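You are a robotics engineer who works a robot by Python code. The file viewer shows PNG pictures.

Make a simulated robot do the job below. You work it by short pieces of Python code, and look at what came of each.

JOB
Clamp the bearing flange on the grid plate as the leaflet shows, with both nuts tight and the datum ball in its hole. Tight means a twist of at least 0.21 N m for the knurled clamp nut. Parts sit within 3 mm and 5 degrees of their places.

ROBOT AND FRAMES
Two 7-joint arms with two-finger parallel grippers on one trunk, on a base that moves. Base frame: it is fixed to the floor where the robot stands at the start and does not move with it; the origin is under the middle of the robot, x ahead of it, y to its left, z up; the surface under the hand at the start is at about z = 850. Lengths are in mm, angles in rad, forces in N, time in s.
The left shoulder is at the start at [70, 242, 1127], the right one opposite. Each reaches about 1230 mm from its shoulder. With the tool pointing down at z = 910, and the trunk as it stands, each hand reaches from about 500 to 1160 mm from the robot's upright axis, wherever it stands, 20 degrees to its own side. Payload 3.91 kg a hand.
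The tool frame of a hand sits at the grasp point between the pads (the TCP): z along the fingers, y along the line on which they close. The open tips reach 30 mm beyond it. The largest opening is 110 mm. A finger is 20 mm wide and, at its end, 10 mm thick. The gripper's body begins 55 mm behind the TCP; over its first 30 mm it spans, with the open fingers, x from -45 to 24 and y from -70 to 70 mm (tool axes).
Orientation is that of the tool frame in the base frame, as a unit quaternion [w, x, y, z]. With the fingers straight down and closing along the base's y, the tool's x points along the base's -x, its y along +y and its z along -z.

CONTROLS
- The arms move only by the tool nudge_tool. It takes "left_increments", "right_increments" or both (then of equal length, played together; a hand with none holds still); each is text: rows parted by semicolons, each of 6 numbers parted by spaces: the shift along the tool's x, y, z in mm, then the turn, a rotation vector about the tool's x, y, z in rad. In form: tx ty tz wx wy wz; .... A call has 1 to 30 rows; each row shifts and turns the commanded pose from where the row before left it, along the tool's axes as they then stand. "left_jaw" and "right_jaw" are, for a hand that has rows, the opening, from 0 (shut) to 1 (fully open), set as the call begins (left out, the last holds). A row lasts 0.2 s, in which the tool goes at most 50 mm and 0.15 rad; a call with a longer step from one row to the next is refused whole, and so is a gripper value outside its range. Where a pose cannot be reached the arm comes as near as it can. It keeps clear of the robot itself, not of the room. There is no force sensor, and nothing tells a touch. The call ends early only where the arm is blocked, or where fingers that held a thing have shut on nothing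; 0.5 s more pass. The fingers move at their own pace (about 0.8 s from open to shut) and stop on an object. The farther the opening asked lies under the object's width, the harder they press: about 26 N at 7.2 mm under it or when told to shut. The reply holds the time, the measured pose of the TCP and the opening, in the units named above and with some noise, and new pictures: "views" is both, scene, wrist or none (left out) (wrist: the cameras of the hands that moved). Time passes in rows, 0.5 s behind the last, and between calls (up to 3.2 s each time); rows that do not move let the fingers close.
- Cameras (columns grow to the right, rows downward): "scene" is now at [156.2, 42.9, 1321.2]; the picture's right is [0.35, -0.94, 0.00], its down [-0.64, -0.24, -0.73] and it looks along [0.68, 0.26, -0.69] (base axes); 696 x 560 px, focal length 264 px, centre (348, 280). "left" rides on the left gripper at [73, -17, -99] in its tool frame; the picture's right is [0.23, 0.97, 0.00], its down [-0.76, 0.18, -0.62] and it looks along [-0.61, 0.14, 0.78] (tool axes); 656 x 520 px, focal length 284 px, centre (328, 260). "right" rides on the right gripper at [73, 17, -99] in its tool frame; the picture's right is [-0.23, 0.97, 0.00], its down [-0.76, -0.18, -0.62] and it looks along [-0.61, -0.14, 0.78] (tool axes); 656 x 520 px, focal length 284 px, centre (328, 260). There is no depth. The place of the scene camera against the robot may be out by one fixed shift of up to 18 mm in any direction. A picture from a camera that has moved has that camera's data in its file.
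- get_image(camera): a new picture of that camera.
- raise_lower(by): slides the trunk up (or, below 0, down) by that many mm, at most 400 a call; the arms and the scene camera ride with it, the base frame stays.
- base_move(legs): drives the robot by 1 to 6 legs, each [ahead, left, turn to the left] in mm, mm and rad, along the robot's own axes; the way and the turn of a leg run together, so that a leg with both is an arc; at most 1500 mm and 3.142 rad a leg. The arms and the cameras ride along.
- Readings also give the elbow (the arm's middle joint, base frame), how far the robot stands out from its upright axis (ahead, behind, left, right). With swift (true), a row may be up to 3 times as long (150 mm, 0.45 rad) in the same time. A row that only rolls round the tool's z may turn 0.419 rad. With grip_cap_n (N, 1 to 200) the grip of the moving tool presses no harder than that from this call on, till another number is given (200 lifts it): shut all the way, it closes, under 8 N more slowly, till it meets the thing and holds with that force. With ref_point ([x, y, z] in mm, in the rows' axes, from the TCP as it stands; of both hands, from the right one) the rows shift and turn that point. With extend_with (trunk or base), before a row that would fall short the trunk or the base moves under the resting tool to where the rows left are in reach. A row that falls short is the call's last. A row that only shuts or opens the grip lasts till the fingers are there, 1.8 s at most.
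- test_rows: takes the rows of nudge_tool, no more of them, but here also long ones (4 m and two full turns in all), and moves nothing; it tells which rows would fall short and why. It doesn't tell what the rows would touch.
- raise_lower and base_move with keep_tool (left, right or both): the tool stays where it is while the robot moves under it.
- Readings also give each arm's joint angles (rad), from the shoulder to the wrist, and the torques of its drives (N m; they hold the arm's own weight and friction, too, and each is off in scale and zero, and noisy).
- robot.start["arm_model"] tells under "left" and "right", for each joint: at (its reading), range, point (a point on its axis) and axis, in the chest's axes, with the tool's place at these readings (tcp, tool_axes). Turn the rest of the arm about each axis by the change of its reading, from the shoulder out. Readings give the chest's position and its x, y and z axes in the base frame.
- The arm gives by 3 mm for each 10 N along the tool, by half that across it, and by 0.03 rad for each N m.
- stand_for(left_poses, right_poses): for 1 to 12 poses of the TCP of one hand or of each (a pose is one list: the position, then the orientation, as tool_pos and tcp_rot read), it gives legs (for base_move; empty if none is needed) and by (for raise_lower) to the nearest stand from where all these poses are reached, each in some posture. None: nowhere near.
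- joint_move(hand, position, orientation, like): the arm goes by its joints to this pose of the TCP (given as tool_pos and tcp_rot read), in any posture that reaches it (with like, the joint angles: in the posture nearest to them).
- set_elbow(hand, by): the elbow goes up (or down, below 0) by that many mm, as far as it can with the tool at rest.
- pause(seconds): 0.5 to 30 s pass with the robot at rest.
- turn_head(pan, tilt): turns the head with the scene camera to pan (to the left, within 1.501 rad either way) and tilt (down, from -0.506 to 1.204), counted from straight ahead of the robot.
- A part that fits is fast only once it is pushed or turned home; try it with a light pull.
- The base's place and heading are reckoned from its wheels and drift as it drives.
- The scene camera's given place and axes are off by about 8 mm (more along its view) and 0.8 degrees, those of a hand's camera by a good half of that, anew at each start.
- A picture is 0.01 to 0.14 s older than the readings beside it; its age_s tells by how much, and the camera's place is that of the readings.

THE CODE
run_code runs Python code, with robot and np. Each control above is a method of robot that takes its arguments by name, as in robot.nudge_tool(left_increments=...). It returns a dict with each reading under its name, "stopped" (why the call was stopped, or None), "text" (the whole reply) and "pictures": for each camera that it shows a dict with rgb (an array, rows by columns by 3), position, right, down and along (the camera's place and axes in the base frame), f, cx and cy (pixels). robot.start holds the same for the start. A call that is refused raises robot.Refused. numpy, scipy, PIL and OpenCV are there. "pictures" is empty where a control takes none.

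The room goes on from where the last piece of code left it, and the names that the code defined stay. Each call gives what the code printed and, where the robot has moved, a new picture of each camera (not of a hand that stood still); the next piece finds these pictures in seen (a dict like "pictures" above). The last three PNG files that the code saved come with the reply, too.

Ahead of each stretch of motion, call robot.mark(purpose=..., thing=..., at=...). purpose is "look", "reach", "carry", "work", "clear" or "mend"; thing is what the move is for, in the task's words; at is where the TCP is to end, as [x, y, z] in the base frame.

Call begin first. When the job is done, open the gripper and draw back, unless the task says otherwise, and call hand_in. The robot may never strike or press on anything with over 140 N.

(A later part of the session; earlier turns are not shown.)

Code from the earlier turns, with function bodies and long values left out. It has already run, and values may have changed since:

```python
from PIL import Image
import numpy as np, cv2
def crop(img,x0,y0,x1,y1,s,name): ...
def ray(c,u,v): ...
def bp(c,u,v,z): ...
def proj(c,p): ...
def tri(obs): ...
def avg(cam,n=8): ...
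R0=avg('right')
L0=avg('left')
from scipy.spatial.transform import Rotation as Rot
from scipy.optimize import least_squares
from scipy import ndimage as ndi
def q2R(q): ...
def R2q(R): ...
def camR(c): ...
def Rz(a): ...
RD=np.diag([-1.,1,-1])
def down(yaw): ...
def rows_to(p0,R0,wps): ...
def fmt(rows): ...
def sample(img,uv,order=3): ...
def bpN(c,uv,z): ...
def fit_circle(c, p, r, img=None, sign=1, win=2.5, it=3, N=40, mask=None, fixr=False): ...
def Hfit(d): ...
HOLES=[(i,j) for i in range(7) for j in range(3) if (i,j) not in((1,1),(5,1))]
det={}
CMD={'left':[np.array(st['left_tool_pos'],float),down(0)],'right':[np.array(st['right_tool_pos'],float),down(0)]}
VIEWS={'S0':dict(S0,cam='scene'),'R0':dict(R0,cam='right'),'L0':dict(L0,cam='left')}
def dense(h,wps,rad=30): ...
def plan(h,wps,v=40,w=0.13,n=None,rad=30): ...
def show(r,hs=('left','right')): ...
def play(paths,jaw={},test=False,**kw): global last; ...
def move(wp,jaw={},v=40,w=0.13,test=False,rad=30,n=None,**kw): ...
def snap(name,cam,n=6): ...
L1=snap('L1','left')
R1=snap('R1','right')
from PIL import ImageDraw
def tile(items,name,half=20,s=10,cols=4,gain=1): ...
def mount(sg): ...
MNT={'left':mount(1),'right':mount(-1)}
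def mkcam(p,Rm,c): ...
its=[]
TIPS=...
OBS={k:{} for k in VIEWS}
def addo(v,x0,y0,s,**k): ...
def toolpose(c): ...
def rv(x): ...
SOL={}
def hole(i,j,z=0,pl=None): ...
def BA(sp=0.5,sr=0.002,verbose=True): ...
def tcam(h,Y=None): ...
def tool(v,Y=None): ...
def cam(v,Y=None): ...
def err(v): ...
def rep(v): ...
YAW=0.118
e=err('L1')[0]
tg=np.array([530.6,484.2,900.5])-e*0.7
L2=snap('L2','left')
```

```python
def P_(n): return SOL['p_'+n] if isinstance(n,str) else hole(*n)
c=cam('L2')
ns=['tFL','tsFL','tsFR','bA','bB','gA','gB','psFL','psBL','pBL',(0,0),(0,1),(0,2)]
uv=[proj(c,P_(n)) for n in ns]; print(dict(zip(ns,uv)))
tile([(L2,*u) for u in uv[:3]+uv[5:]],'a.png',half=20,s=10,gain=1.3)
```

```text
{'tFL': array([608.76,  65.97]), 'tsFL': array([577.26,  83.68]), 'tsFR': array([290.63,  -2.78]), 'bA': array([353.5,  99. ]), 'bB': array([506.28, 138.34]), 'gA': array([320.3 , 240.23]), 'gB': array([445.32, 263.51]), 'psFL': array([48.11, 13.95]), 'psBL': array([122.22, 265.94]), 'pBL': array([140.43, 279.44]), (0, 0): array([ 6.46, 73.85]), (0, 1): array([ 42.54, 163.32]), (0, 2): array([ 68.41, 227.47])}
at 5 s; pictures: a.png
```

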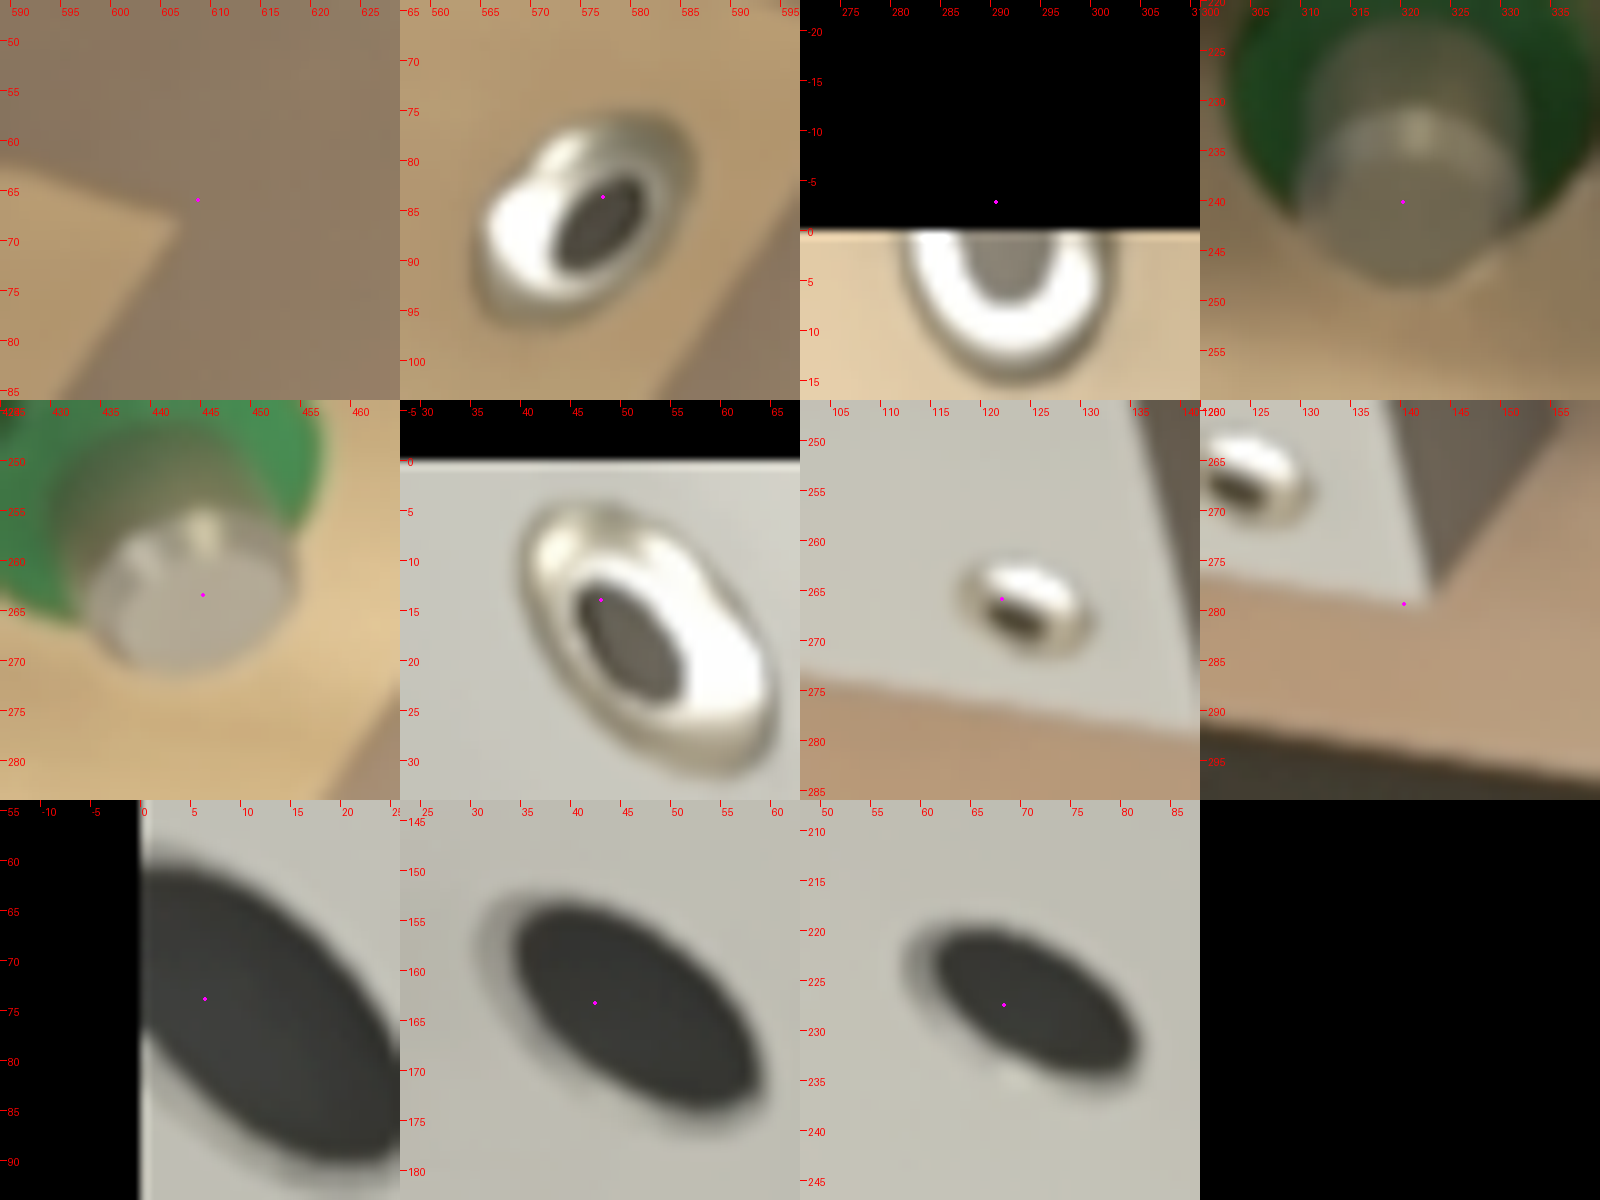

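```python
src=r'''
def geom(kind,d):
    if kind=='plate':
        hx,hy,s0,s1,sy,hr,hz,sr,sh,th=d
        return [('box',-hx,hx,-hy,hy,-th,0),('cyl',0,72,0,sh,sr,'s'),('cyl',0,-72,0,sh,sr,'s')],[('hole',(j-1)*36,(3-i)*36,hz,hr) for i,j in HOLES]+[('rect',s0,s1,-sy,sy,0.2)]
    if kind=='tray': return [('box',-d[0],d[0],-d[1],d[1],-d[2],0)],[]
    if kind in('green','red'): return [('cyl',0,0,0,d[1],d[0],'stb'),('cyl',0,0,d[1],d[3],d[2],'stb'),('cyl',0,0,-d[5],0,d[4],'sb')],[]
    if kind=='blue': return [('cyl',0,0,0,d[1],d[0],'stb'),('cyl',0,0,-d[3],0,d[2],'sb')],[]
    if kind=='ball': return [('cyl',0,0,0,d[1],d[0],'stb'),('cyl',0,0,d[1],d[4],d[2],'s'),('sph',d[4],d[3]),('cyl',0,0,-d[6],0,d[5],'sb')],[]
    if kind=='flange':
        a,t,R_,H,rb,hr=d
        return [('box',-a,a,-a,a,0,t),('cyl',0,0,t,H,R_,'stb')],[('circ',0,0,H,rb),('circ',-36,36,t,hr),('circ',36,-36,t,hr)]
    if kind=='strap':
        x0,x1,w,t,r1,r2=d
        return [('box',x0,x1,-w,w,0,t)],[('circ',0,0,t,r1),('circ',36,0,t,r2)]
    if kind=='nut': return [('cyl',0,0,0,d[1],d[0],'stb')],[('circ',0,0,d[1],d[2])]
TH=np.linspace(0,2*np.pi,32,endpoint=False); CE=np.stack([np.cos(TH),np.sin(TH),0*TH],1); CT=np.stack([-np.sin(TH),np.cos(TH),0*TH],1)
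def contour(kind,d,o):
    so,de=geom(kind,d); Pp=[];T=[];F=[]
    def line(a,b,n,f):
        a=np.array(a,float);b=np.array(b,float);t=(np.arange(n)+1)/(n+1); Pp.append(a+t[:,None]*(b-a));T.append(np.tile((b-a)/np.linalg.norm(b-a),(n,1)));F.append(np.full(n,f))
    def rect(x0,x1,y0,y1,z,f,nx,ny):
        line([x0,y0,z],[x1,y0,z],nx,f);line([x0,y1,z],[x1,y1,z],nx,f);line([x0,y0,z],[x0,y1,z],ny,f);line([x1,y0,z],[x1,y1,z],ny,f)
    def circ(x,y,z,r,f,k=1): Pp.append((np.array([x,y,z])+r*CE)[::k]);T.append(CT[::k]);F.append(np.full(len(TH),f)[::k] if np.isscalar(f) else f[::k])
    nx,ny={'plate':(20,36),'tray':(30,20),'flange':(16,16),'strap':(20,6)}.get(kind,(8,8))
    for s in so:
        if s[0]=='box':
            rect(*s[1:5],s[6],1,nx,ny)
            if kind in('flange','strap'): rect(*s[1:5],s[5],1,nx,ny)
        elif s[0]=='cyl':
            _,x,y,z0,z1,r,w=s
            if 't' in w: circ(x,y,z1,r,1)
            if 'b' in w: circ(x,y,z0,r,1)
            dx,dy=o[0]-x,o[1]-y; D=np.hypot(dx,dy); a0=np.arctan2(dy,dx); da=np.arccos(min(1,r/D))
            for a in(a0-da,a0+da): line([x+r*np.cos(a),y+r*np.sin(a),z0],[x+r*np.cos(a),y+r*np.sin(a),z1],10,1 if D>2.5*r else 0)
        else:
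            c0=np.array([0,0,s[1]]);v=o-c0;D=np.linalg.norm(v);v=v/D;a=np.cross(v,[0,1.,0]);a/=np.linalg.norm(a);B=np.stack([a,np.cross(v,a),v]);r=s[2]
            Pp.append(c0+v*r*r/D+r*np.sqrt(1-r*r/D/D)*CE@B);T.append(CT@B);F.append(np.full(32,1))
    for s in de:
        if s[0]=='hole':
            v=o-np.array(s[1:4]); circ(*s[1:],np.where(CE@v<0.8*v[2],2,0),2)
        elif s[0]=='circ': circ(*s[1:],2)
        else: rect(*s[1:],2,2,30)
    return np.concatenate(Pp),np.concatenate(T),np.concatenate(F)
def inside(so,Q,m):
    r=np.zeros(Q.shape[:-1],bool);x,y,z=Q[...,0],Q[...,1],Q[...,2]
    for s in so:
        if s[0]=='box': r|=(x>s[1]-m)&(x<s[2]+m)&(y>s[3]-m)&(y<s[4]+m)&(z>s[5]-min(m,0))&(z<s[6]+min(m,0))
        elif s[0]=='cyl': r|=((x-s[1])**2+(y-s[2])**2<(s[5]+m)**2)&(z>s[3]-min(m,0))&(z<s[4]+m)
        else: r|=x*x+y*y+(z-s[1])**2<(s[2]+m)**2
    return r
def fingers(o):
    o=o/2; return [('box',-10,10,o,o+11,0,31.5),('box',-10,10,-o-11,-o,0,31.5),('box',-11,11,o,o+19,-60,8),('box',-11,11,-o-19,-o,-60,8),('box',-45,25,-72,72,-150,-52.5),('box',-13,13,-o-25,o+25,-60,-48)]
def opose(key,Y,v=None):
    x=Y[key]; p,Rm=x[:3],rv([x[3],x[4],0])@Rz(x[5])
    if key.startswith('h_'):
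        tp,tR=tool(v,Y); return tp+tR@RD@p,tR@RD@Rm
    return p,Rm
KIND={}
def opts(v,key,Y,c):
    p,Rm=opose(key,Y,v); k=KIND[key]; A,T,F=contour(k,Y['d_'+k],Rm.T@(c['position']-p)); return A@Rm.T+p,T@Rm.T,F
EDG={}
def measure(v,keys=None,win=3,gmin=4):
    c=cam(v); V=VIEWS[v]; EDG.setdefault(v,{})
    if 'spl' not in V: V['spl']=[ndi.spline_filter(V['rgb'][...,k].astype(float)) for k in range(3)]
    for key in keys or V['objs']:
        A,T,F=opts(v,key,SOL,c); uv=proj(c,A); H_,W_=c['rgb'].shape[:2]
        ok=(F>0)&((A-c['position'])@c['along']>20)&(uv[:,0]>win+2)&(uv[:,0]<W_-win-2)&(uv[:,1]>win+2)&(uv[:,1]<H_-win-2)
        d=c['position']-A; L_=np.linalg.norm(d,axis=1); st_=np.r_[np.arange(0.8,10,0.8),np.arange(10,420,2.)]
        Q=A[:,None]+(d/L_[:,None])[:,None]*np.minimum(st_[None],L_[:,None]-5)[...,None]
        for k2 in V['objs']:
            p,Rm=opose(k2,SOL,v); so=geom(KIND[k2],SOL['d_'+KIND[k2]])[0]; ii=np.where(ok)[0]; Ql=(Q[ii]-p)@Rm
            if k2==key:
                hit=np.where(F[ii]==2,inside([s for s in so[1:]],Ql,1.0 if KIND[key]=='plate' else -0.15).any(1),inside(so,Ql,-0.15).any(1))
            else: hit=inside(so,Ql,1.2).any(1)
            ok[ii[hit]]=False
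        if V['cam']!='scene':
            tp,tR=tool(v); ok&=~inside(fingers(V['open']),(Q-tp)@tR,V.get('fm',1.2)).any(1)
        ii=np.where(ok)[0]
        if len(ii)==0: EDG[v].pop(key,None); continue
        tg=proj(c,A[ii]+0.01*T[ii])-uv[ii]; tg/=np.linalg.norm(tg,axis=1)[:,None]; n=np.stack([tg[:,1],-tg[:,0]],1)
        s=np.arange(-win,win+.01,0.1); pr_=0
        for off in(-0.7,0,0.7):
            U=uv[ii][:,None]+s[None,:,None]*n[:,None]+off*tg[:,None]
            pr_=pr_+np.stack([ndi.map_coordinates(V['spl'][k],[U[...,1]-.5,U[...,0]-.5],prefilter=False,mode='mirror') for k in range(3)],-1)/3
        g=np.linalg.norm(np.gradient(pr_,axis=1),axis=2)*10; j=g.argmax(1); gm=g.max(1); k=(j>0)&(j<len(s)-1)&(gm>gmin)
        EDG[v][key]=(ii[k],(uv[ii]+s[j][:,None]*n)[k],n[k],np.minimum(1,gm[k]/15))
PRI={}
def solve(vs,free,verbose=True,keys=None,tips=False):
    ks=list(free); sg={k:np.array(free[k],float)*np.ones(len(SOL[k])) for k in ks}; ms={k:sg[k]>0 for k in ks}
    idx=np.cumsum([0]+[ms[k].sum() for k in ks]); x0=np.concatenate([SOL[k][ms[k]] for k in ks])
    mu=np.concatenate([PRI.get(k,0*SOL[k] if k[:2] in('v_','m_') else SOL[k])[ms[k]] for k in ks]); sig=np.concatenate([sg[k][ms[k]] for k in ks])
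    def un(x):
        Y=dict(SOL)
        for i,k in enumerate(ks): a=SOL[k].copy();a[ms[k]]=x[idx[i]:idx[i+1]];Y[k]=a
        return Y
    blocks=[(v,key) for v in vs for key in EDG.get(v,{}) if key in VIEWS[v]['objs'] and (keys is None or key in keys) and len(EDG[v][key][0])]
    cache={}
    def blk(v,key,Y):
        hk=(v,key,b''.join(Y[k].tobytes() for k in('v_'+v,'m_'+VIEWS[v]['cam'],key,'d_'+KIND[key])))
        if hk not in cache:
            c=cam(v,Y); ii,E,n,w=EDG[v][key]; cache[hk]=((proj(c,opts(v,key,Y,c)[0][ii])-E)*n).sum(1)*w
        return cache[hk]
    def res(x):
        Y=un(x); out=[]
        for v,key in blocks:
            e=blk(v,key,Y)/0.4; out.append(np.sign(e)*np.sqrt(np.log1p(e*e))*0.8)
        if tips:
            for h in('left','right'):
                T=np.array(TIPS[h]); out.append((proj(tcam(h,Y),np.stack([T[:,2]*Y['tip'][0],T[:,1]*(T[:,0]/2+Y['tip'][2]),0*T[:,0]+Y['tip'][1]],1))-T[:,3:]).ravel()/0.4)
        return np.concatenate(out+[(x-mu)/sig])
    sc=np.minimum(sig,1)
    f=least_squares(lambda z:res(x0+z*sc),0*x0,method='lm' ,max_nfev=25*(len(x0)+1),diff_step=None,xtol=1e-5,ftol=1e-6)
    SOL.update(un(x0+f.x*sc)); sd=np.sqrt(np.diag(np.linalg.pinv(f.jac.T@f.jac)))*sc
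    if verbose:
        for i,k in enumerate(ks):
            m=np.ones(len(SOL[k]))
            if k[:2]!='d_' and k!='tip': m[3:]=1e3
            print(k,SOL[k]*m,'+-',sd[idx[i]:idx[i+1]]*m[ms[k]])
        print('  fit',' '.join('%s/%s:%d,%.2f'%(v,key,len(blk(v,key,SOL)),np.median(np.abs(blk(v,key,SOL)))) for v,key in blocks))
def fit(vs,free,wins=(5,3,1.5),keys=None,verbose=True,**kw):
    for i,w in enumerate(wins):
        for v in vs: measure(v,[k for k in VIEWS[v]['objs'] if keys is None or k in keys],w)
        solve(vs,free,verbose and i==len(wins)-1,keys,**kw)
def overlay(v,box,s,name,gain=1.3,pts=True):
    x0,y0,x1,y1=box; c=cam(v); im=Image.fromarray((255*(c['rgb']/255.)**(1/gain)).astype(np.uint8)).crop(box).resize((int((x1-x0)*s),int((y1-y0)*s)),Image.BICUBIC); d=ImageDraw.Draw(im)
    for key,(ii,E,n,w) in EDG.get(v,{}).items():
        if key not in VIEWS[v]['objs'] or not pts: continue
        for u in proj(c,opts(v,key,SOL,c)[0][ii]):
            X,Y=(u[0]-x0)*s,(u[1]-y0)*s; d.ellipse([X-1.2,Y-1.2,X+1.2,Y+1.2],fill='magenta')
    im.save(name)
def newobj(key,kind,x):
    KIND[key]=kind; SOL[key]=np.array(x,float); PRI[key]=SOL[key].copy()
VS=[1.2,1.2,1.2,.003,.003,.003]
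'''
exec(src)
for k,d in dict(plate=[68,140,-62,-54,112,5.4,-1.5,4,54,16],tray=[111,65,16],green=[8,20,4.5,27.5,5,12],red=[8,28,4.5,37.5,5,12],blue=[9,20,5,12],ball=[7,14,3,9,56,5,12],flange=[50,8,20,34,12,5.5],strap=[-40,46,10,8,5,5],nut=[12,12,4]).items(): SOL['d_'+k]=np.array(d,float); PRI['d_'+k]=SOL['d_'+k].copy()
newobj('PL','plate',[563.74,246.58,866.5,0,0,0.118]); newobj('TR','tray',[551.4,516.8,866.5,0,0,0.118])
for n,k in dict(gA='green',gB='green',bA='blue',bB='blue',rA='red',ball='ball').items(): newobj(n,k,[*SOL['p_'+n][:2],866.5,0,0,0])
newobj('rB','red',[578,549.9,866.5,0,0,0])
newobj('FL','flange',[524.2,-31.1,850.7,0,0,np.arctan2(78.25,64.94)+np.pi/4]); newobj('n1','nut',[650.9,39,850.7,0,0,0]); newobj('n2','nut',[668.5,-84.7,850.7,0,0,0])
WORLD=['PL','TR','gA','gB','bA','bB','rA','rB','ball','FL','n1','n2']
VIEWS['L0']['open']=110;VIEWS['R0']['open']=110
for v in VIEWS: VIEWS[v]['objs']=list(WORLD); SOL.setdefault('v_'+v,np.zeros(6))
c=cam('R0'); pR=lambda u,v_:Rz(-.118)@(bp(c,u,v_,866.5)-SOL['PL'][:3])
print(pR(320+151/4,350/4),pR(320+160/4,379/4),pR(320+1015/4,36/4),pR(320+46/4,375/4),pR(320+173/4,786/4),pR(320+1057/4,499/4))
print(np.linalg.norm(SOL['p_fFL']-SOL['p_fFR']),np.linalg.norm(SOL['p_fFL']-SOL['p_fBL']),np.linalg.norm(SOL['p_fBR']-SOL['p_fBL']),np.linalg.norm(SOL['p_fBR']-SOL['p_fFR']))
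```

```text
[ -63.82 -109.29    0.  ] [ -55.99 -108.85    0.  ] [-56.04 110.88   0.  ] [ -68.07 -139.53    0.  ] [  68.23 -139.22    0.  ] [ 67.23 139.92   0.  ]
100.18397706421504 103.71896674847265 99.69009445246482 103.82526392604251
at 5 s; pictures: none, as the robot has not moved
```

```python
src=src.replace("a,t,R_,H,rb,hr=d","a,t,R_,H,rb,hr,b=d").replace("('box',-a,a,-a,a,0,t)","('box',-a,a,-b,b,0,t)").replace("KIND={}\n","").replace("EDG={}\n","").replace("PRI={}\n","")
exec(src)
SOL['d_flange']=np.array([50,8,20,34,12,5.5,52.]);SOL['d_plate'][2:5]=[-64,-56,110]
for k in('d_flange','d_plate'): PRI[k]=SOL[k].copy()
PRI['tip']=np.array([9.7,30,0])
import time;t0=time.time()
fit(['L2'],{'v_L2':VS},wins=(5,3))
vs=['L0','L1','L2','R0','R1','S0']
XY=[2,2,0,0,0,0]
free={'v_'+v:VS for v in vs}; free.update({'m_left':[3]*3+[.006]*3,'m_right':[3]*3+[.006]*3,'m_scene':[10]*3+[.01]*3,'tip':[.5,.3,.5],'PL':[3,3,0,0,0,.01],'TR':[3,3,1,0,0,.01],'FL':[3,3,0,0,0,.02],'d_plate':[1,1,1,1,1,.5,1,.5,0,0],'d_tray':[2,2,0],'d_green':[1,2,1,2,0,0],'d_red':[1,2,1,2,0,0],'d_blue':[1,2,0,0],'d_ball':[1,3,1,1,3,0,0],'d_flange':1.5,'d_nut':1.5})
for k in WORLD:
    if k not in free: free[k]=XY
    SOL[k][2]=866 if SOL[k][2]>860 else 850; PRI[k][2]=SOL[k][2]
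fit(vs,free,wins=(3,2,1.5),tips=True); print(time.time()-t0)
overlay('L2',(0,0,656,340),2.4,'a.png');overlay('L1',(0,0,480,320),3.2,'b.png')
```

```text
v_L2 [-0.84 -0.4   0.7  -2.57  1.57  0.57] +- [0.04 0.05 0.05 0.71 1.09 0.49]
  fit L2/PL:53,0.27 L2/TR:35,0.34 L2/gA:130,1.13 L2/gB:124,1.15 L2/bA:43,0.30 L2/bB:68,0.63 L2/rA:28,0.30
v_L0 [-0.32  1.64 -0.67 -0.94  0.95 -0.46] +- [0.66 0.54 0.65 1.76 2.   1.48]
v_L1 [ 0.34  0.09 -0.92  0.89 -0.46 -0.64] +- [0.47 0.44 0.44 1.66 1.87 1.42]
v_L2 [-0.94 -0.34 -0.06 -1.42 -1.05 -0.16] +- [0.46 0.42 0.42 1.66 1.87 1.44]
v_R0 [-1.02 -0.61 -1.35 -1.56  1.3   0.53] +- [0.6  0.5  0.48 1.95 2.2  1.59]
v_R1 [ 0.52 -1.94 -0.17  0.09  1.97 -0.18] +- [0.71 0.53 0.64 2.03 2.21 1.58]
v_S0 [-0.16 -0.07 -0.06 -0.68 -0.45 -0.62] +- [1.19 1.19 1.19 2.87 2.88 2.88]
m_left [ 0.48  5.83  2.25  3.74 -0.43  5.87] +- [0.33 0.3  0.45 1.67 1.84 1.47]
m_right [ 0.08 -0.31 -0.54 -0.77  7.75 -3.31] +- [0.37 0.36 0.47 1.96 2.25 1.54]
m_scene [-10.87  -4.88  -3.92   1.96  11.03  -1.71] +- [1.47 1.5  1.39 3.13 3.13 2.99]
tip [ 9.45 30.18  0.62] +- [0.07 0.28 0.14]
PL [563.33 246.72 866.     0.     0.   118.76] +- [0.46 0.42 1.25]
TR [551.76 517.38 865.26   0.     0.   118.29] +- [0.5  0.42 0.13 1.44]
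FL [ 524.77  -31.58  850.      0.      0.   1666.29] +- [0.62 0.46 1.69]
d_plate [ 67.9  140.07 -63.73 -56.06 109.86   5.1   -0.8    3.84  54.    16.  ] +- [0.06 0.08 0.09 0.08 0.22 0.03 0.1  0.05]
d_tray [110.19  65.18  16.  ] +- [0.15 0.09]
d_green [ 8.76 19.15  4.85 26.91  5.   12.  ] +- [0.03 0.12 0.03 0.11]
d_red [ 8.57 28.57  4.41 36.35  5.   12.  ] +- [0.05 0.19 0.07 0.22]
d_blue [ 8.74 19.38  5.   12.  ] +- [0.02 0.13]
d_ball [ 7.95 14.83  4.19  8.26 55.06  5.   12.  ] +- [0.12 0.37 0.19 0.13 0.32]
d_flange [50.27  6.18 21.56 32.13 12.95  5.44 52.32] +- [0.1  0.32 0.07 0.34 0.07 0.06 0.08]
d_nut [13.63 11.15  4.09] +- [0.07 0.32 0.08]
gA [530.42 484.44 866.     0.     0.     0.  ] +- [0.46 0.42]
gB [523.36 544.2  866.     0.     0.     0.  ] +- [0.49 0.43]
bA [475.8  478.11 866.     0.     0.     0.  ] +- [0.46 0.43]
bB [468.65 537.7  866.     0.     0.     0.  ] +- [0.49 0.43]
rA [585.21 490.89 866.     0.     0.     0.  ] +- [0.47 0.42]
rB [578.42 550.73 866.     0.     0.     0.  ] +- [0.54 0.47]
ball [631.48 526.57 866.     0.     0.     0.  ] +- [0.54 0.46]
n1 [652.05  39.   850.     0.     0.     0.  ] +- [0.59 0.47]
n2 [669.2  -85.16 850.     0.     0.     0.  ] +- [0.7  0.53]
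  fit L0/PL:80,0.40 L0/TR:78,0.19 L0/gA:126,0.30 L0/gB:116,0.29 L0/bA:69,0.19 L0/bB:70,0.20 L0/rA:108,0.18 L0/rB:3,0.03 L1/PL:217,0.19 L1/TR:70,0.10 L1/gA:110,0.19 L1/gB:104,0.23 L1/bA:63,0.45 L1/bB:62,0.21 L1/rA:131,0.19 L1/rB:9,0.11 L1/ball:90,0.24 L2/PL:55,0.11 L2/TR:45,0.09 L2/gA:127,0.28 L2/gB:128,0.19 L2/bA:43,0.46 L2/bB:68,0.35 L2/rA:28,0.13 R0/PL:508,0.20 R0/TR:15,0.58 R0/FL:256,0.16 R0/n1:98,0.12 R0/n2:91,0.18 R1/PL:71,0.34 R1/TR:38,0.08 R1/gA:12,0.24 R1/bA:42,0.27 R1/bB:59,0.13 R1/rA:2,0.25 R1/ball:6,0.22 R1/FL:251,0.18 R1/n1:77,0.22 R1/n2:20,0.28 S0/PL:418,0.22 S0/TR:90,0.10 S0/gA:119,0.27 S0/gB:111,0.23 S0/bA:68,0.20 S0/bB:69,0.20 S0/rA:110,0.21 S0/rB:123,0.29 S0/ball:95,0.19 S0/FL:240,0.18 S0/n1:101,0.21 S0/n2:101,0.19
15.914246559143066
at 5 s; pictures: a.png, b.png
```

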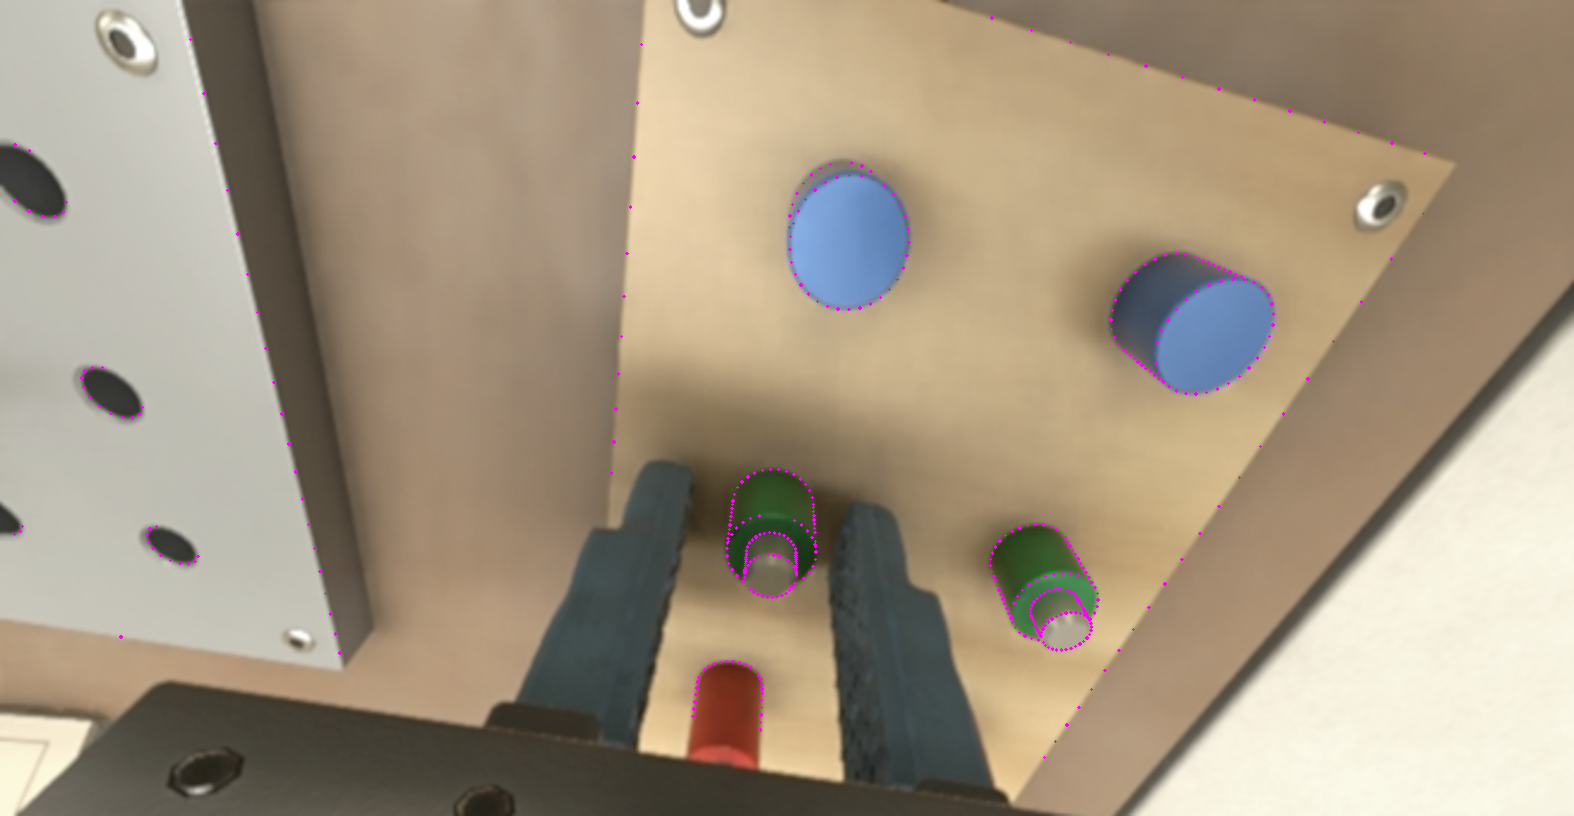

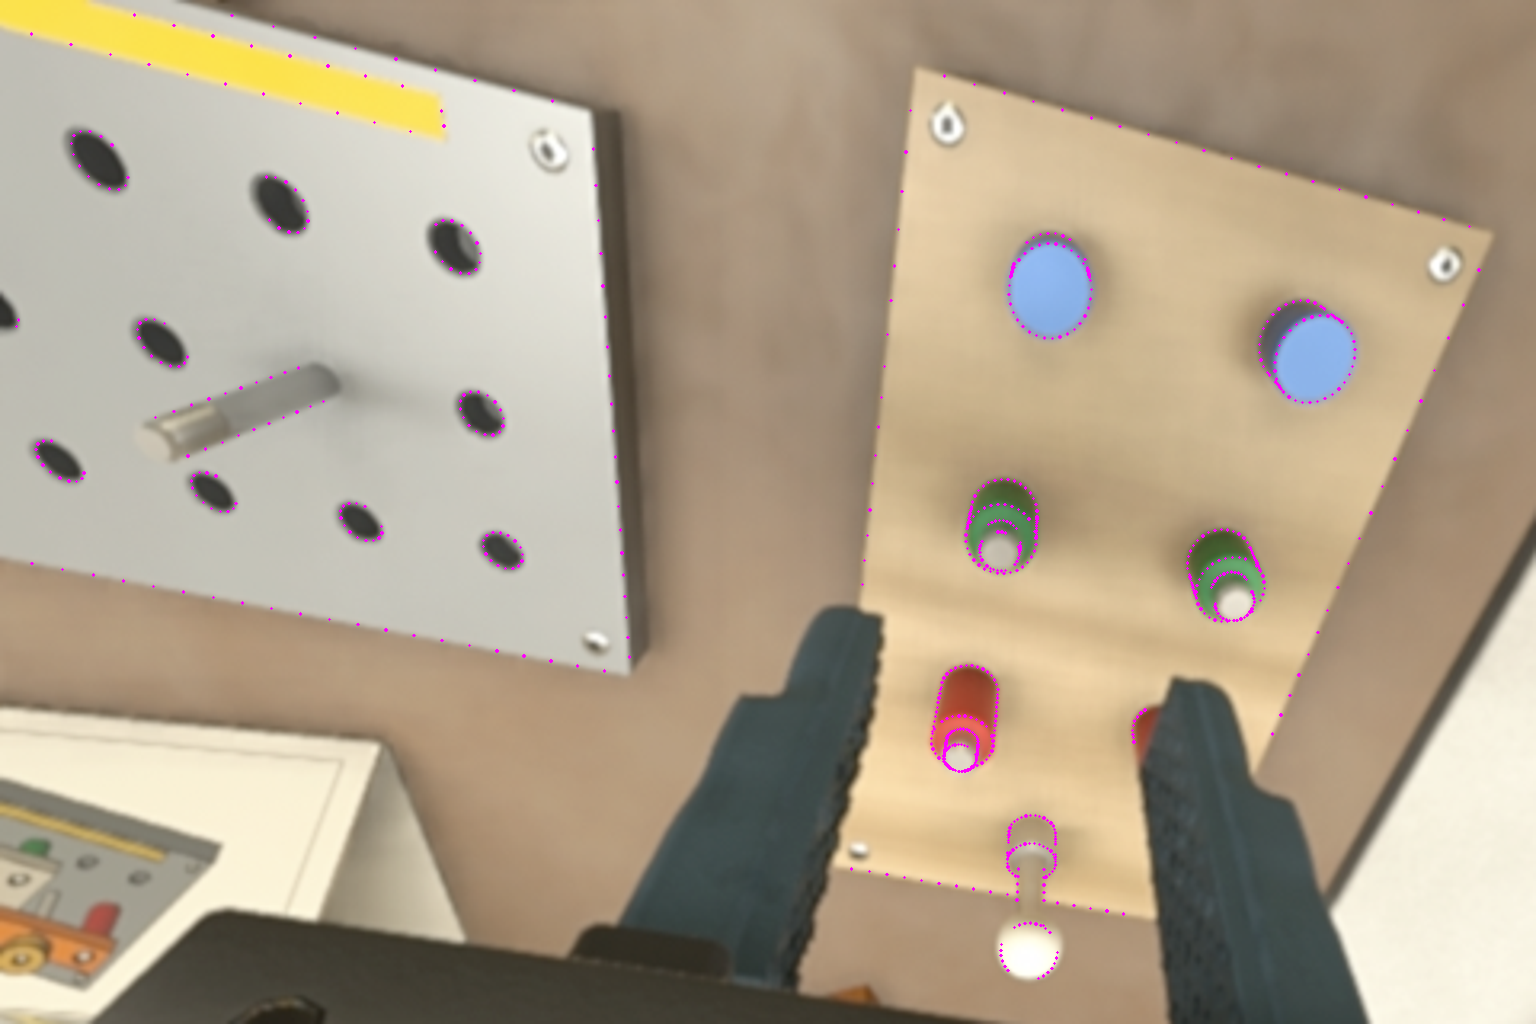

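```python
SOL['TR'][2]=866; free['TR']=[3,3,0,0,0,.01]
fit(vs,free,wins=(1.5,1.5),tips=True,verbose=False); FREE0=dict(free)
for k in('PL','gA','gB','m_left','d_green','d_blue','d_red','d_plate'): print(k,SOL[k])
rep('L1');rep('L2')
def intool(v,key):
    p,Rm=opose(key,SOL,v); tp,tR=tool(v); return RD@tR.T@(p-tp)
o=intool('L2','gA'); print('pin in hand axes',o)
robot.mark(purpose='reach',thing='first green locating pin',at=[532,484,901])
play({'left':[(CMD['left'][0]+Rz(YAW)@[0,o[1],0],down(YAW))]*3},jaw={'left':0})
def look(name,h='left',held=None,fitv=True,wins=(5,3,1.5),hs=[1.5,1.5,1,.02,.02,0],extra={},n=5):
    c=snap(name,h,n); c['objs']=list(WORLD)+([held] if held else []); SOL['v_'+name]=np.zeros(6)
    if fitv:
        fit([name],{'v_'+name:VS,**extra},wins=wins,keys=WORLD)
        if held: fit([name],{held:hs},wins=wins,keys=[held])
    if h!='scene': rep(name)
    return c
newobj('h_gA','green',[o[0],0,o[2],0,0,0]); WORLD.remove('gA')
L3=look('L3',held='h_gA')
overlay('L3',(240,150,400,290),7,'a.png')
```

```text
PL [563.23 246.77 866.     0.     0.     0.12]
gA [530.33 484.45 866.     0.     0.     0.  ]
gB [523.29 544.23 866.     0.     0.     0.  ]
m_left [0.41 5.84 2.25 0.   0.   0.01]
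d_green [ 8.74 19.33  4.86 27.06  5.   12.  ]
d_blue [ 8.71 19.59  5.   12.  ]
d_red [ 8.55 28.69  4.41 36.54  5.   12.  ]
d_plate [ 67.89 140.04 -63.73 -56.05 109.84   5.11  -0.75   3.84  54.    16.  ]
L1 tool [ 518.19  487.88 1011.26] err [-1.81 -0.12  1.26] rot mrad [ 2.23  0.68 -0.01] | vs given [ 0.3   0.15 -0.89  0.76 -0.67 -0.81] | vs meas [-1.81 -0.52 -0.74]
L2 tool [532.25 483.13 901.82] err [ 0.48 -1.28  2.75] rot mrad [ 2.63  1.37 -1.23] | vs given [-1.05 -0.36  0.1  -0.48 -0.92  0.06] | vs meas [-0.85  0.63  0.32]
pin in hand axes [ -1.71   1.43 -35.82]
t 5.7 stopped None chest [8.9, 2.3, 1126.6]
left cmd [531.6  485.83 899.07] meas-cmd [ 1.   -1.03  4.33] rot(mrad) [ 3.88  2.23 -1.9 ] open 16.7
   q [-0.853, 1.621, 0.77, 2.253, 1.538, -1.482, 0.836] tq [21.23, 18.18, 22.29, -0.12, 0.21, -0.19, -0.32] elbow [126.0, 779.4, 1140.1]
v_L3 [-0.4   0.35 -0.15  2.48  0.36  0.94] +- [0.03 0.04 0.04 0.55 0.86 0.32]
  fit L3/PL:54,0.14 L3/TR:47,0.11 L3/gB:126,0.20 L3/bA:41,0.31 L3/bB:67,0.30 L3/rA:17,0.19 L3/rB:8,0.39
h_gA [ -2.86   0.18 -34.68   9.5  -12.87   0.  ] +- [0.28 0.18 0.55 7.26 6.23]
  fit L3/h_gA:85,0.25
L3 tool [532.14 483.9  902.03] err [ 0.54 -1.94  2.96] rot mrad [ 2.16  0.64 -1.93] | vs given [-0.4   0.35 -0.15  2.48  0.36  0.94] | vs meas [-0.46 -0.9  -1.37]
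at 6 s; pictures: scene, left, a.png
```

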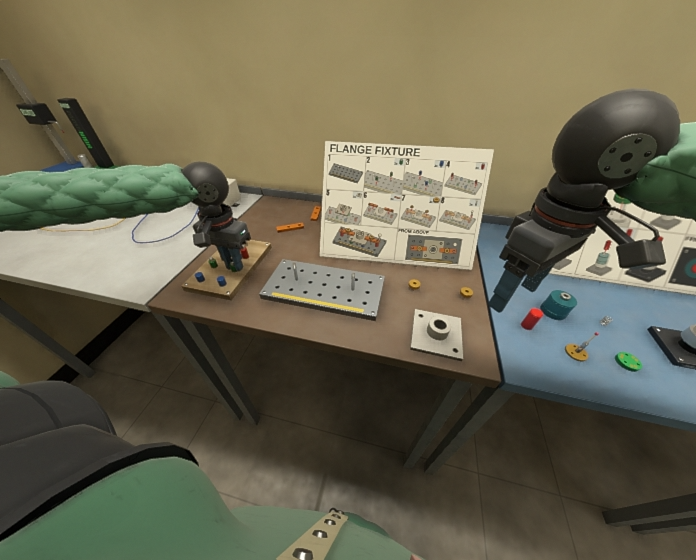

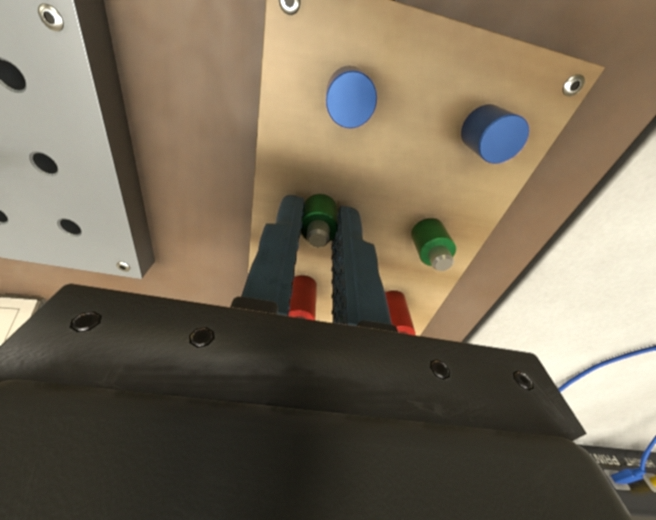

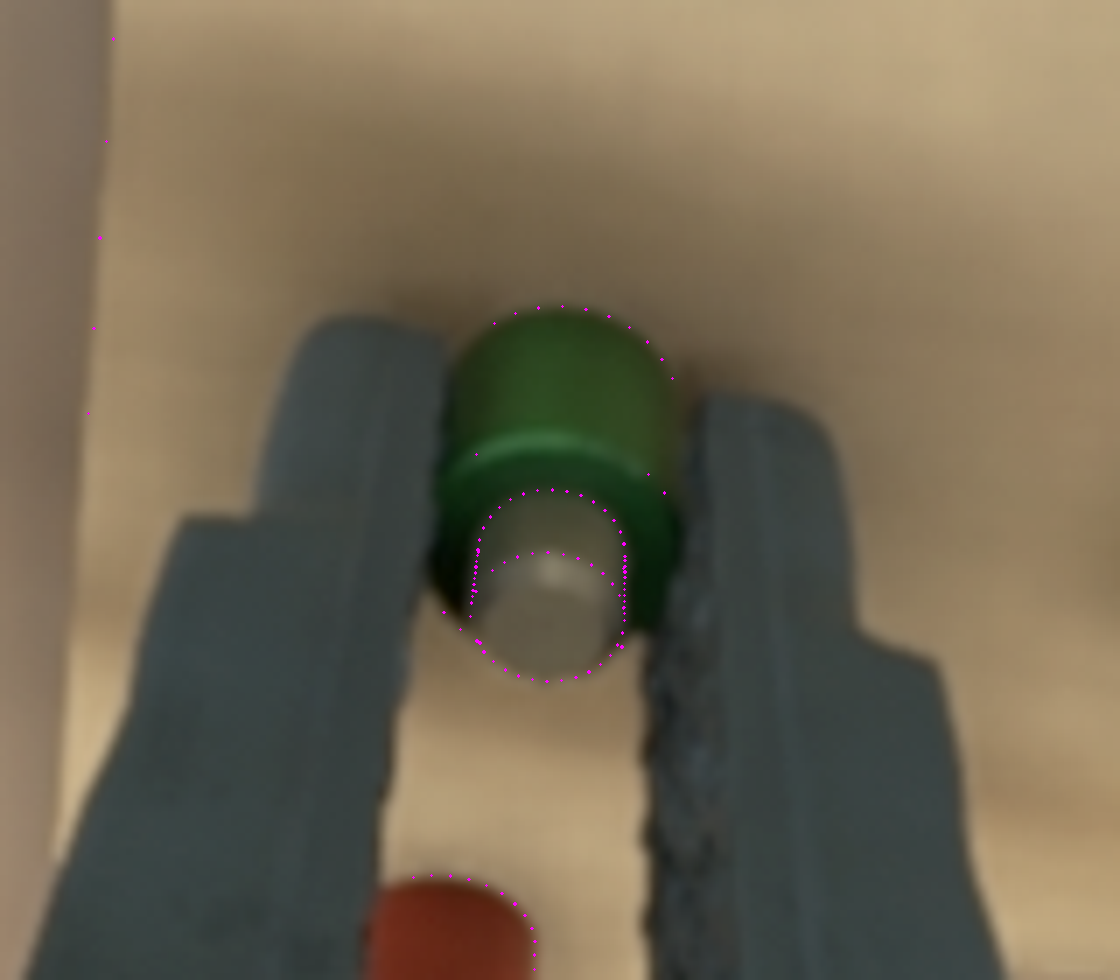

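```python
HS=[1.5,1.5,0,.015,.015,0]
SOL['h_gA'][2]=-36.0; SOL['h_gA'][0]=-2
fit(['L3'],{'h_gA':HS},keys=['h_gA'],wins=(3,1.5))
def H(i,j,z=0): return SOL['PL'][:3]+Rz(SOL['PL'][5])@np.array([(j-1)*36.,(3-i)*36.,z])
def tcp_for(p,held,yaw): return np.array(p)-Rz(yaw)@SOL[held][:3]
EL=np.array([0,-0.3,2.3])
tg=tcp_for(H(2,0),'h_gA',YAW); print(tg)
robot.mark(purpose='carry',thing='first green locating pin',at=tg.tolist())
p=CMD['left'][0]
move({'left':[(p+[0,0,45],None),(tg-EL+[0,0,45],None),(tg-EL+[0,0,21],None)]},v=28,rad=22)
L4=look('L4',held='h_gA',hs=HS)
overlay('L4',(0,0,656,340),2.4,'a.png');overlay('L4',(240,130,400,270),7,'b.png')
```

```text
h_gA [ -2.25   0.26 -36.     5.83  -3.22   0.  ] +- [0.11 0.16 7.14 5.05]
  fit L3/h_gA:88,0.29
[525.49 278.25 902.  ]
t 8.6 stopped None chest [9.0, 1.9, 1125.3]
left cmd [525.49 278.55 920.7 ] meas-cmd [ 1.41 -1.65  2.3 ] rot(mrad) [-0.24  3.99 -1.9 ] open 16.6
   q [-0.869, 2.098, 0.747, 2.396, 1.658, -1.199, 1.312] tq [37.03, 13.12, 20.22, -2.42, -0.05, -0.23, -0.27] elbow [310.4, 698.4, 1293.5]
v_L4 [-0.2   0.98 -0.95 -0.3  -0.6  -0.39] +- [0.06 0.06 0.06 0.33 1.04 0.22]
  fit L4/PL:322,0.29 L4/TR:25,0.83 L4/gB:20,0.08 L4/bA:20,0.18 L4/rA:21,0.19 L4/rB:55,0.32
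h_gA [ -2.41   0.11 -36.     4.64   5.16   0.  ] +- [0.13 0.17 7.11 5.6 ]
  fit L4/h_gA:87,0.30
L4 tool [525.   278.17 922.47] err [-0.49 -0.38  1.77] rot mrad [-1.64  2.94 -2.53] | vs given [-0.2   0.98 -0.95 -0.3  -0.6  -0.39] | vs meas [-1.9   1.27 -0.53]
at 9 s; pictures: scene, left, a.png, b.png
```

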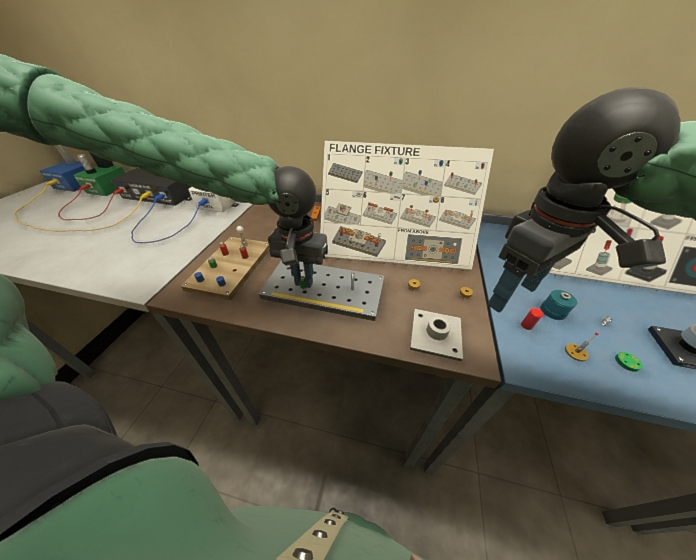

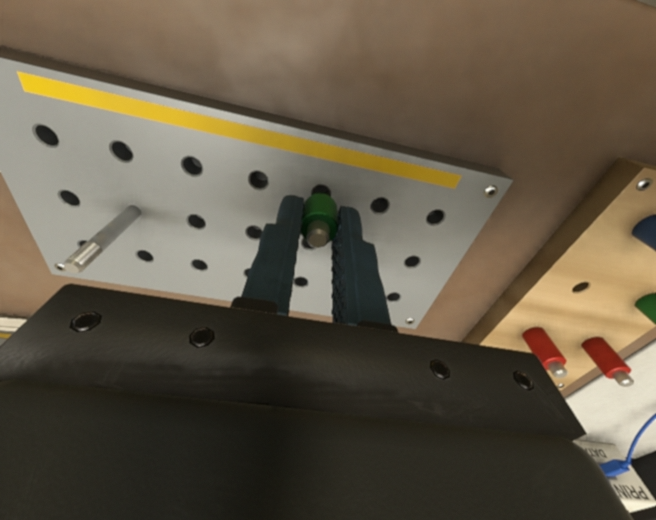

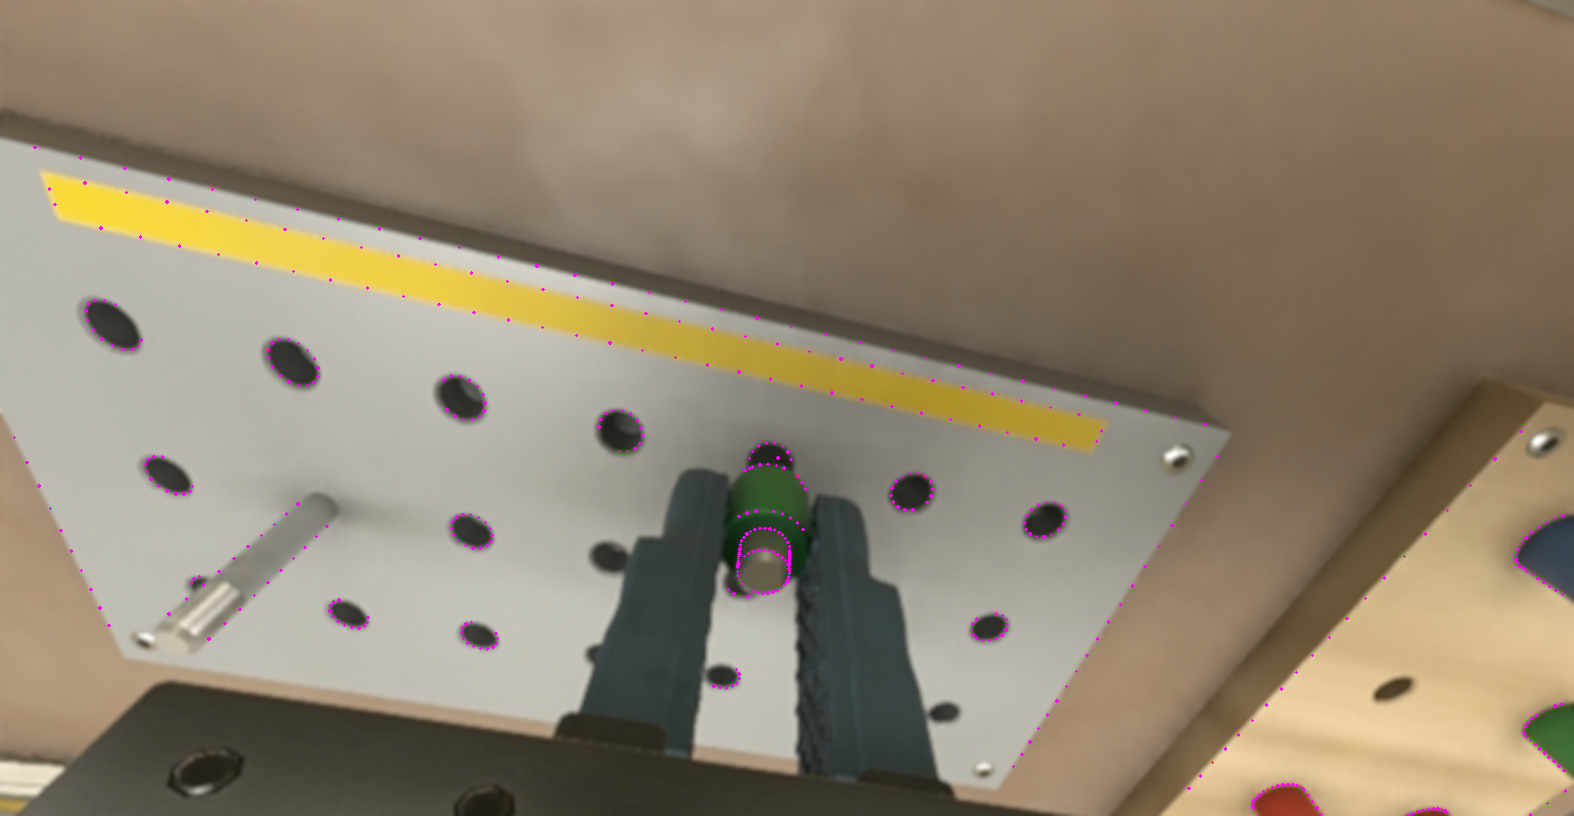

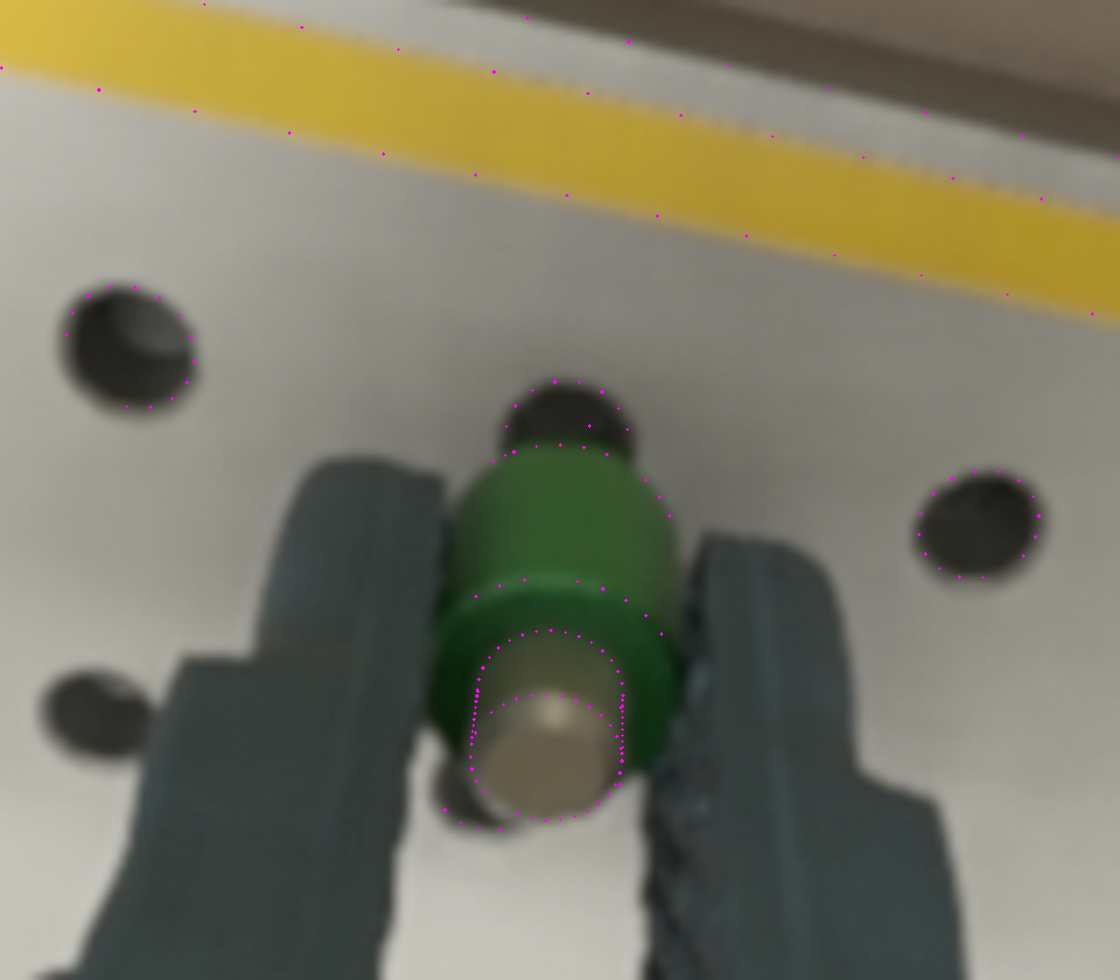

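```python
def wpos(v,key): return opose(key,SOL,v)[0]
def insert(v,held,goal,press=3,h='left',fr=(0.15,0.35,0.55,0.75,0.9,1)):
    d=np.array(goal)-wpos(v,held); print('delta',d); p,Rm=CMD[h]
    return play({h:[(p+[d[0],d[1],(d[2]-press)*f],Rm) for f in fr]})
insert('L4','h_gA',H(2,0))
L5=look('L5',held='h_gA',hs=HS); print(wpos('L5','h_gA')-H(2,0))
overlay('L5',(240,130,400,270),7,'b.png')
```

```text
delta [  0.73   0.3  -20.47]
t 10.0 stopped None chest [7.4, 0.9, 1125.6]
left cmd [526.22 278.85 897.23] meas-cmd [ 0.78 -0.65  5.17] rot(mrad) [ 1.88  2.12 -1.9 ] open 16.6
   q [-0.86, 2.138, 0.674, 2.389, 1.628, -1.133, 1.325] tq [32.34, 12.9, 16.19, -2.01, -0.05, 0.59, -0.33] elbow [322.1, 687.9, 1304.5]
v_L5 [-1.5   0.37  0.65  0.99  0.69 -1.57] +- [0.05 0.06 0.06 0.41 1.23 0.36]
  fit L5/PL:259,0.20 L5/TR:18,0.34 L5/rB:39,0.70
h_gA [ -2.22   0.22 -36.    12.64   1.27   0.  ] +- [0.12 0.18 7.61 5.17]
  fit L5/h_gA:86,0.22
L5 tool [526.13 278.14 902.09] err [-0.09 -0.71  4.87] rot mrad [ 1.64  3.18 -1.18] | vs given [-1.5   0.37  0.65  0.99  0.69 -1.57] | vs meas [-0.87 -0.06 -0.31]
[ 0.57 -0.08  0.1 ]
at 10 s; pictures: scene, left, b.png
```

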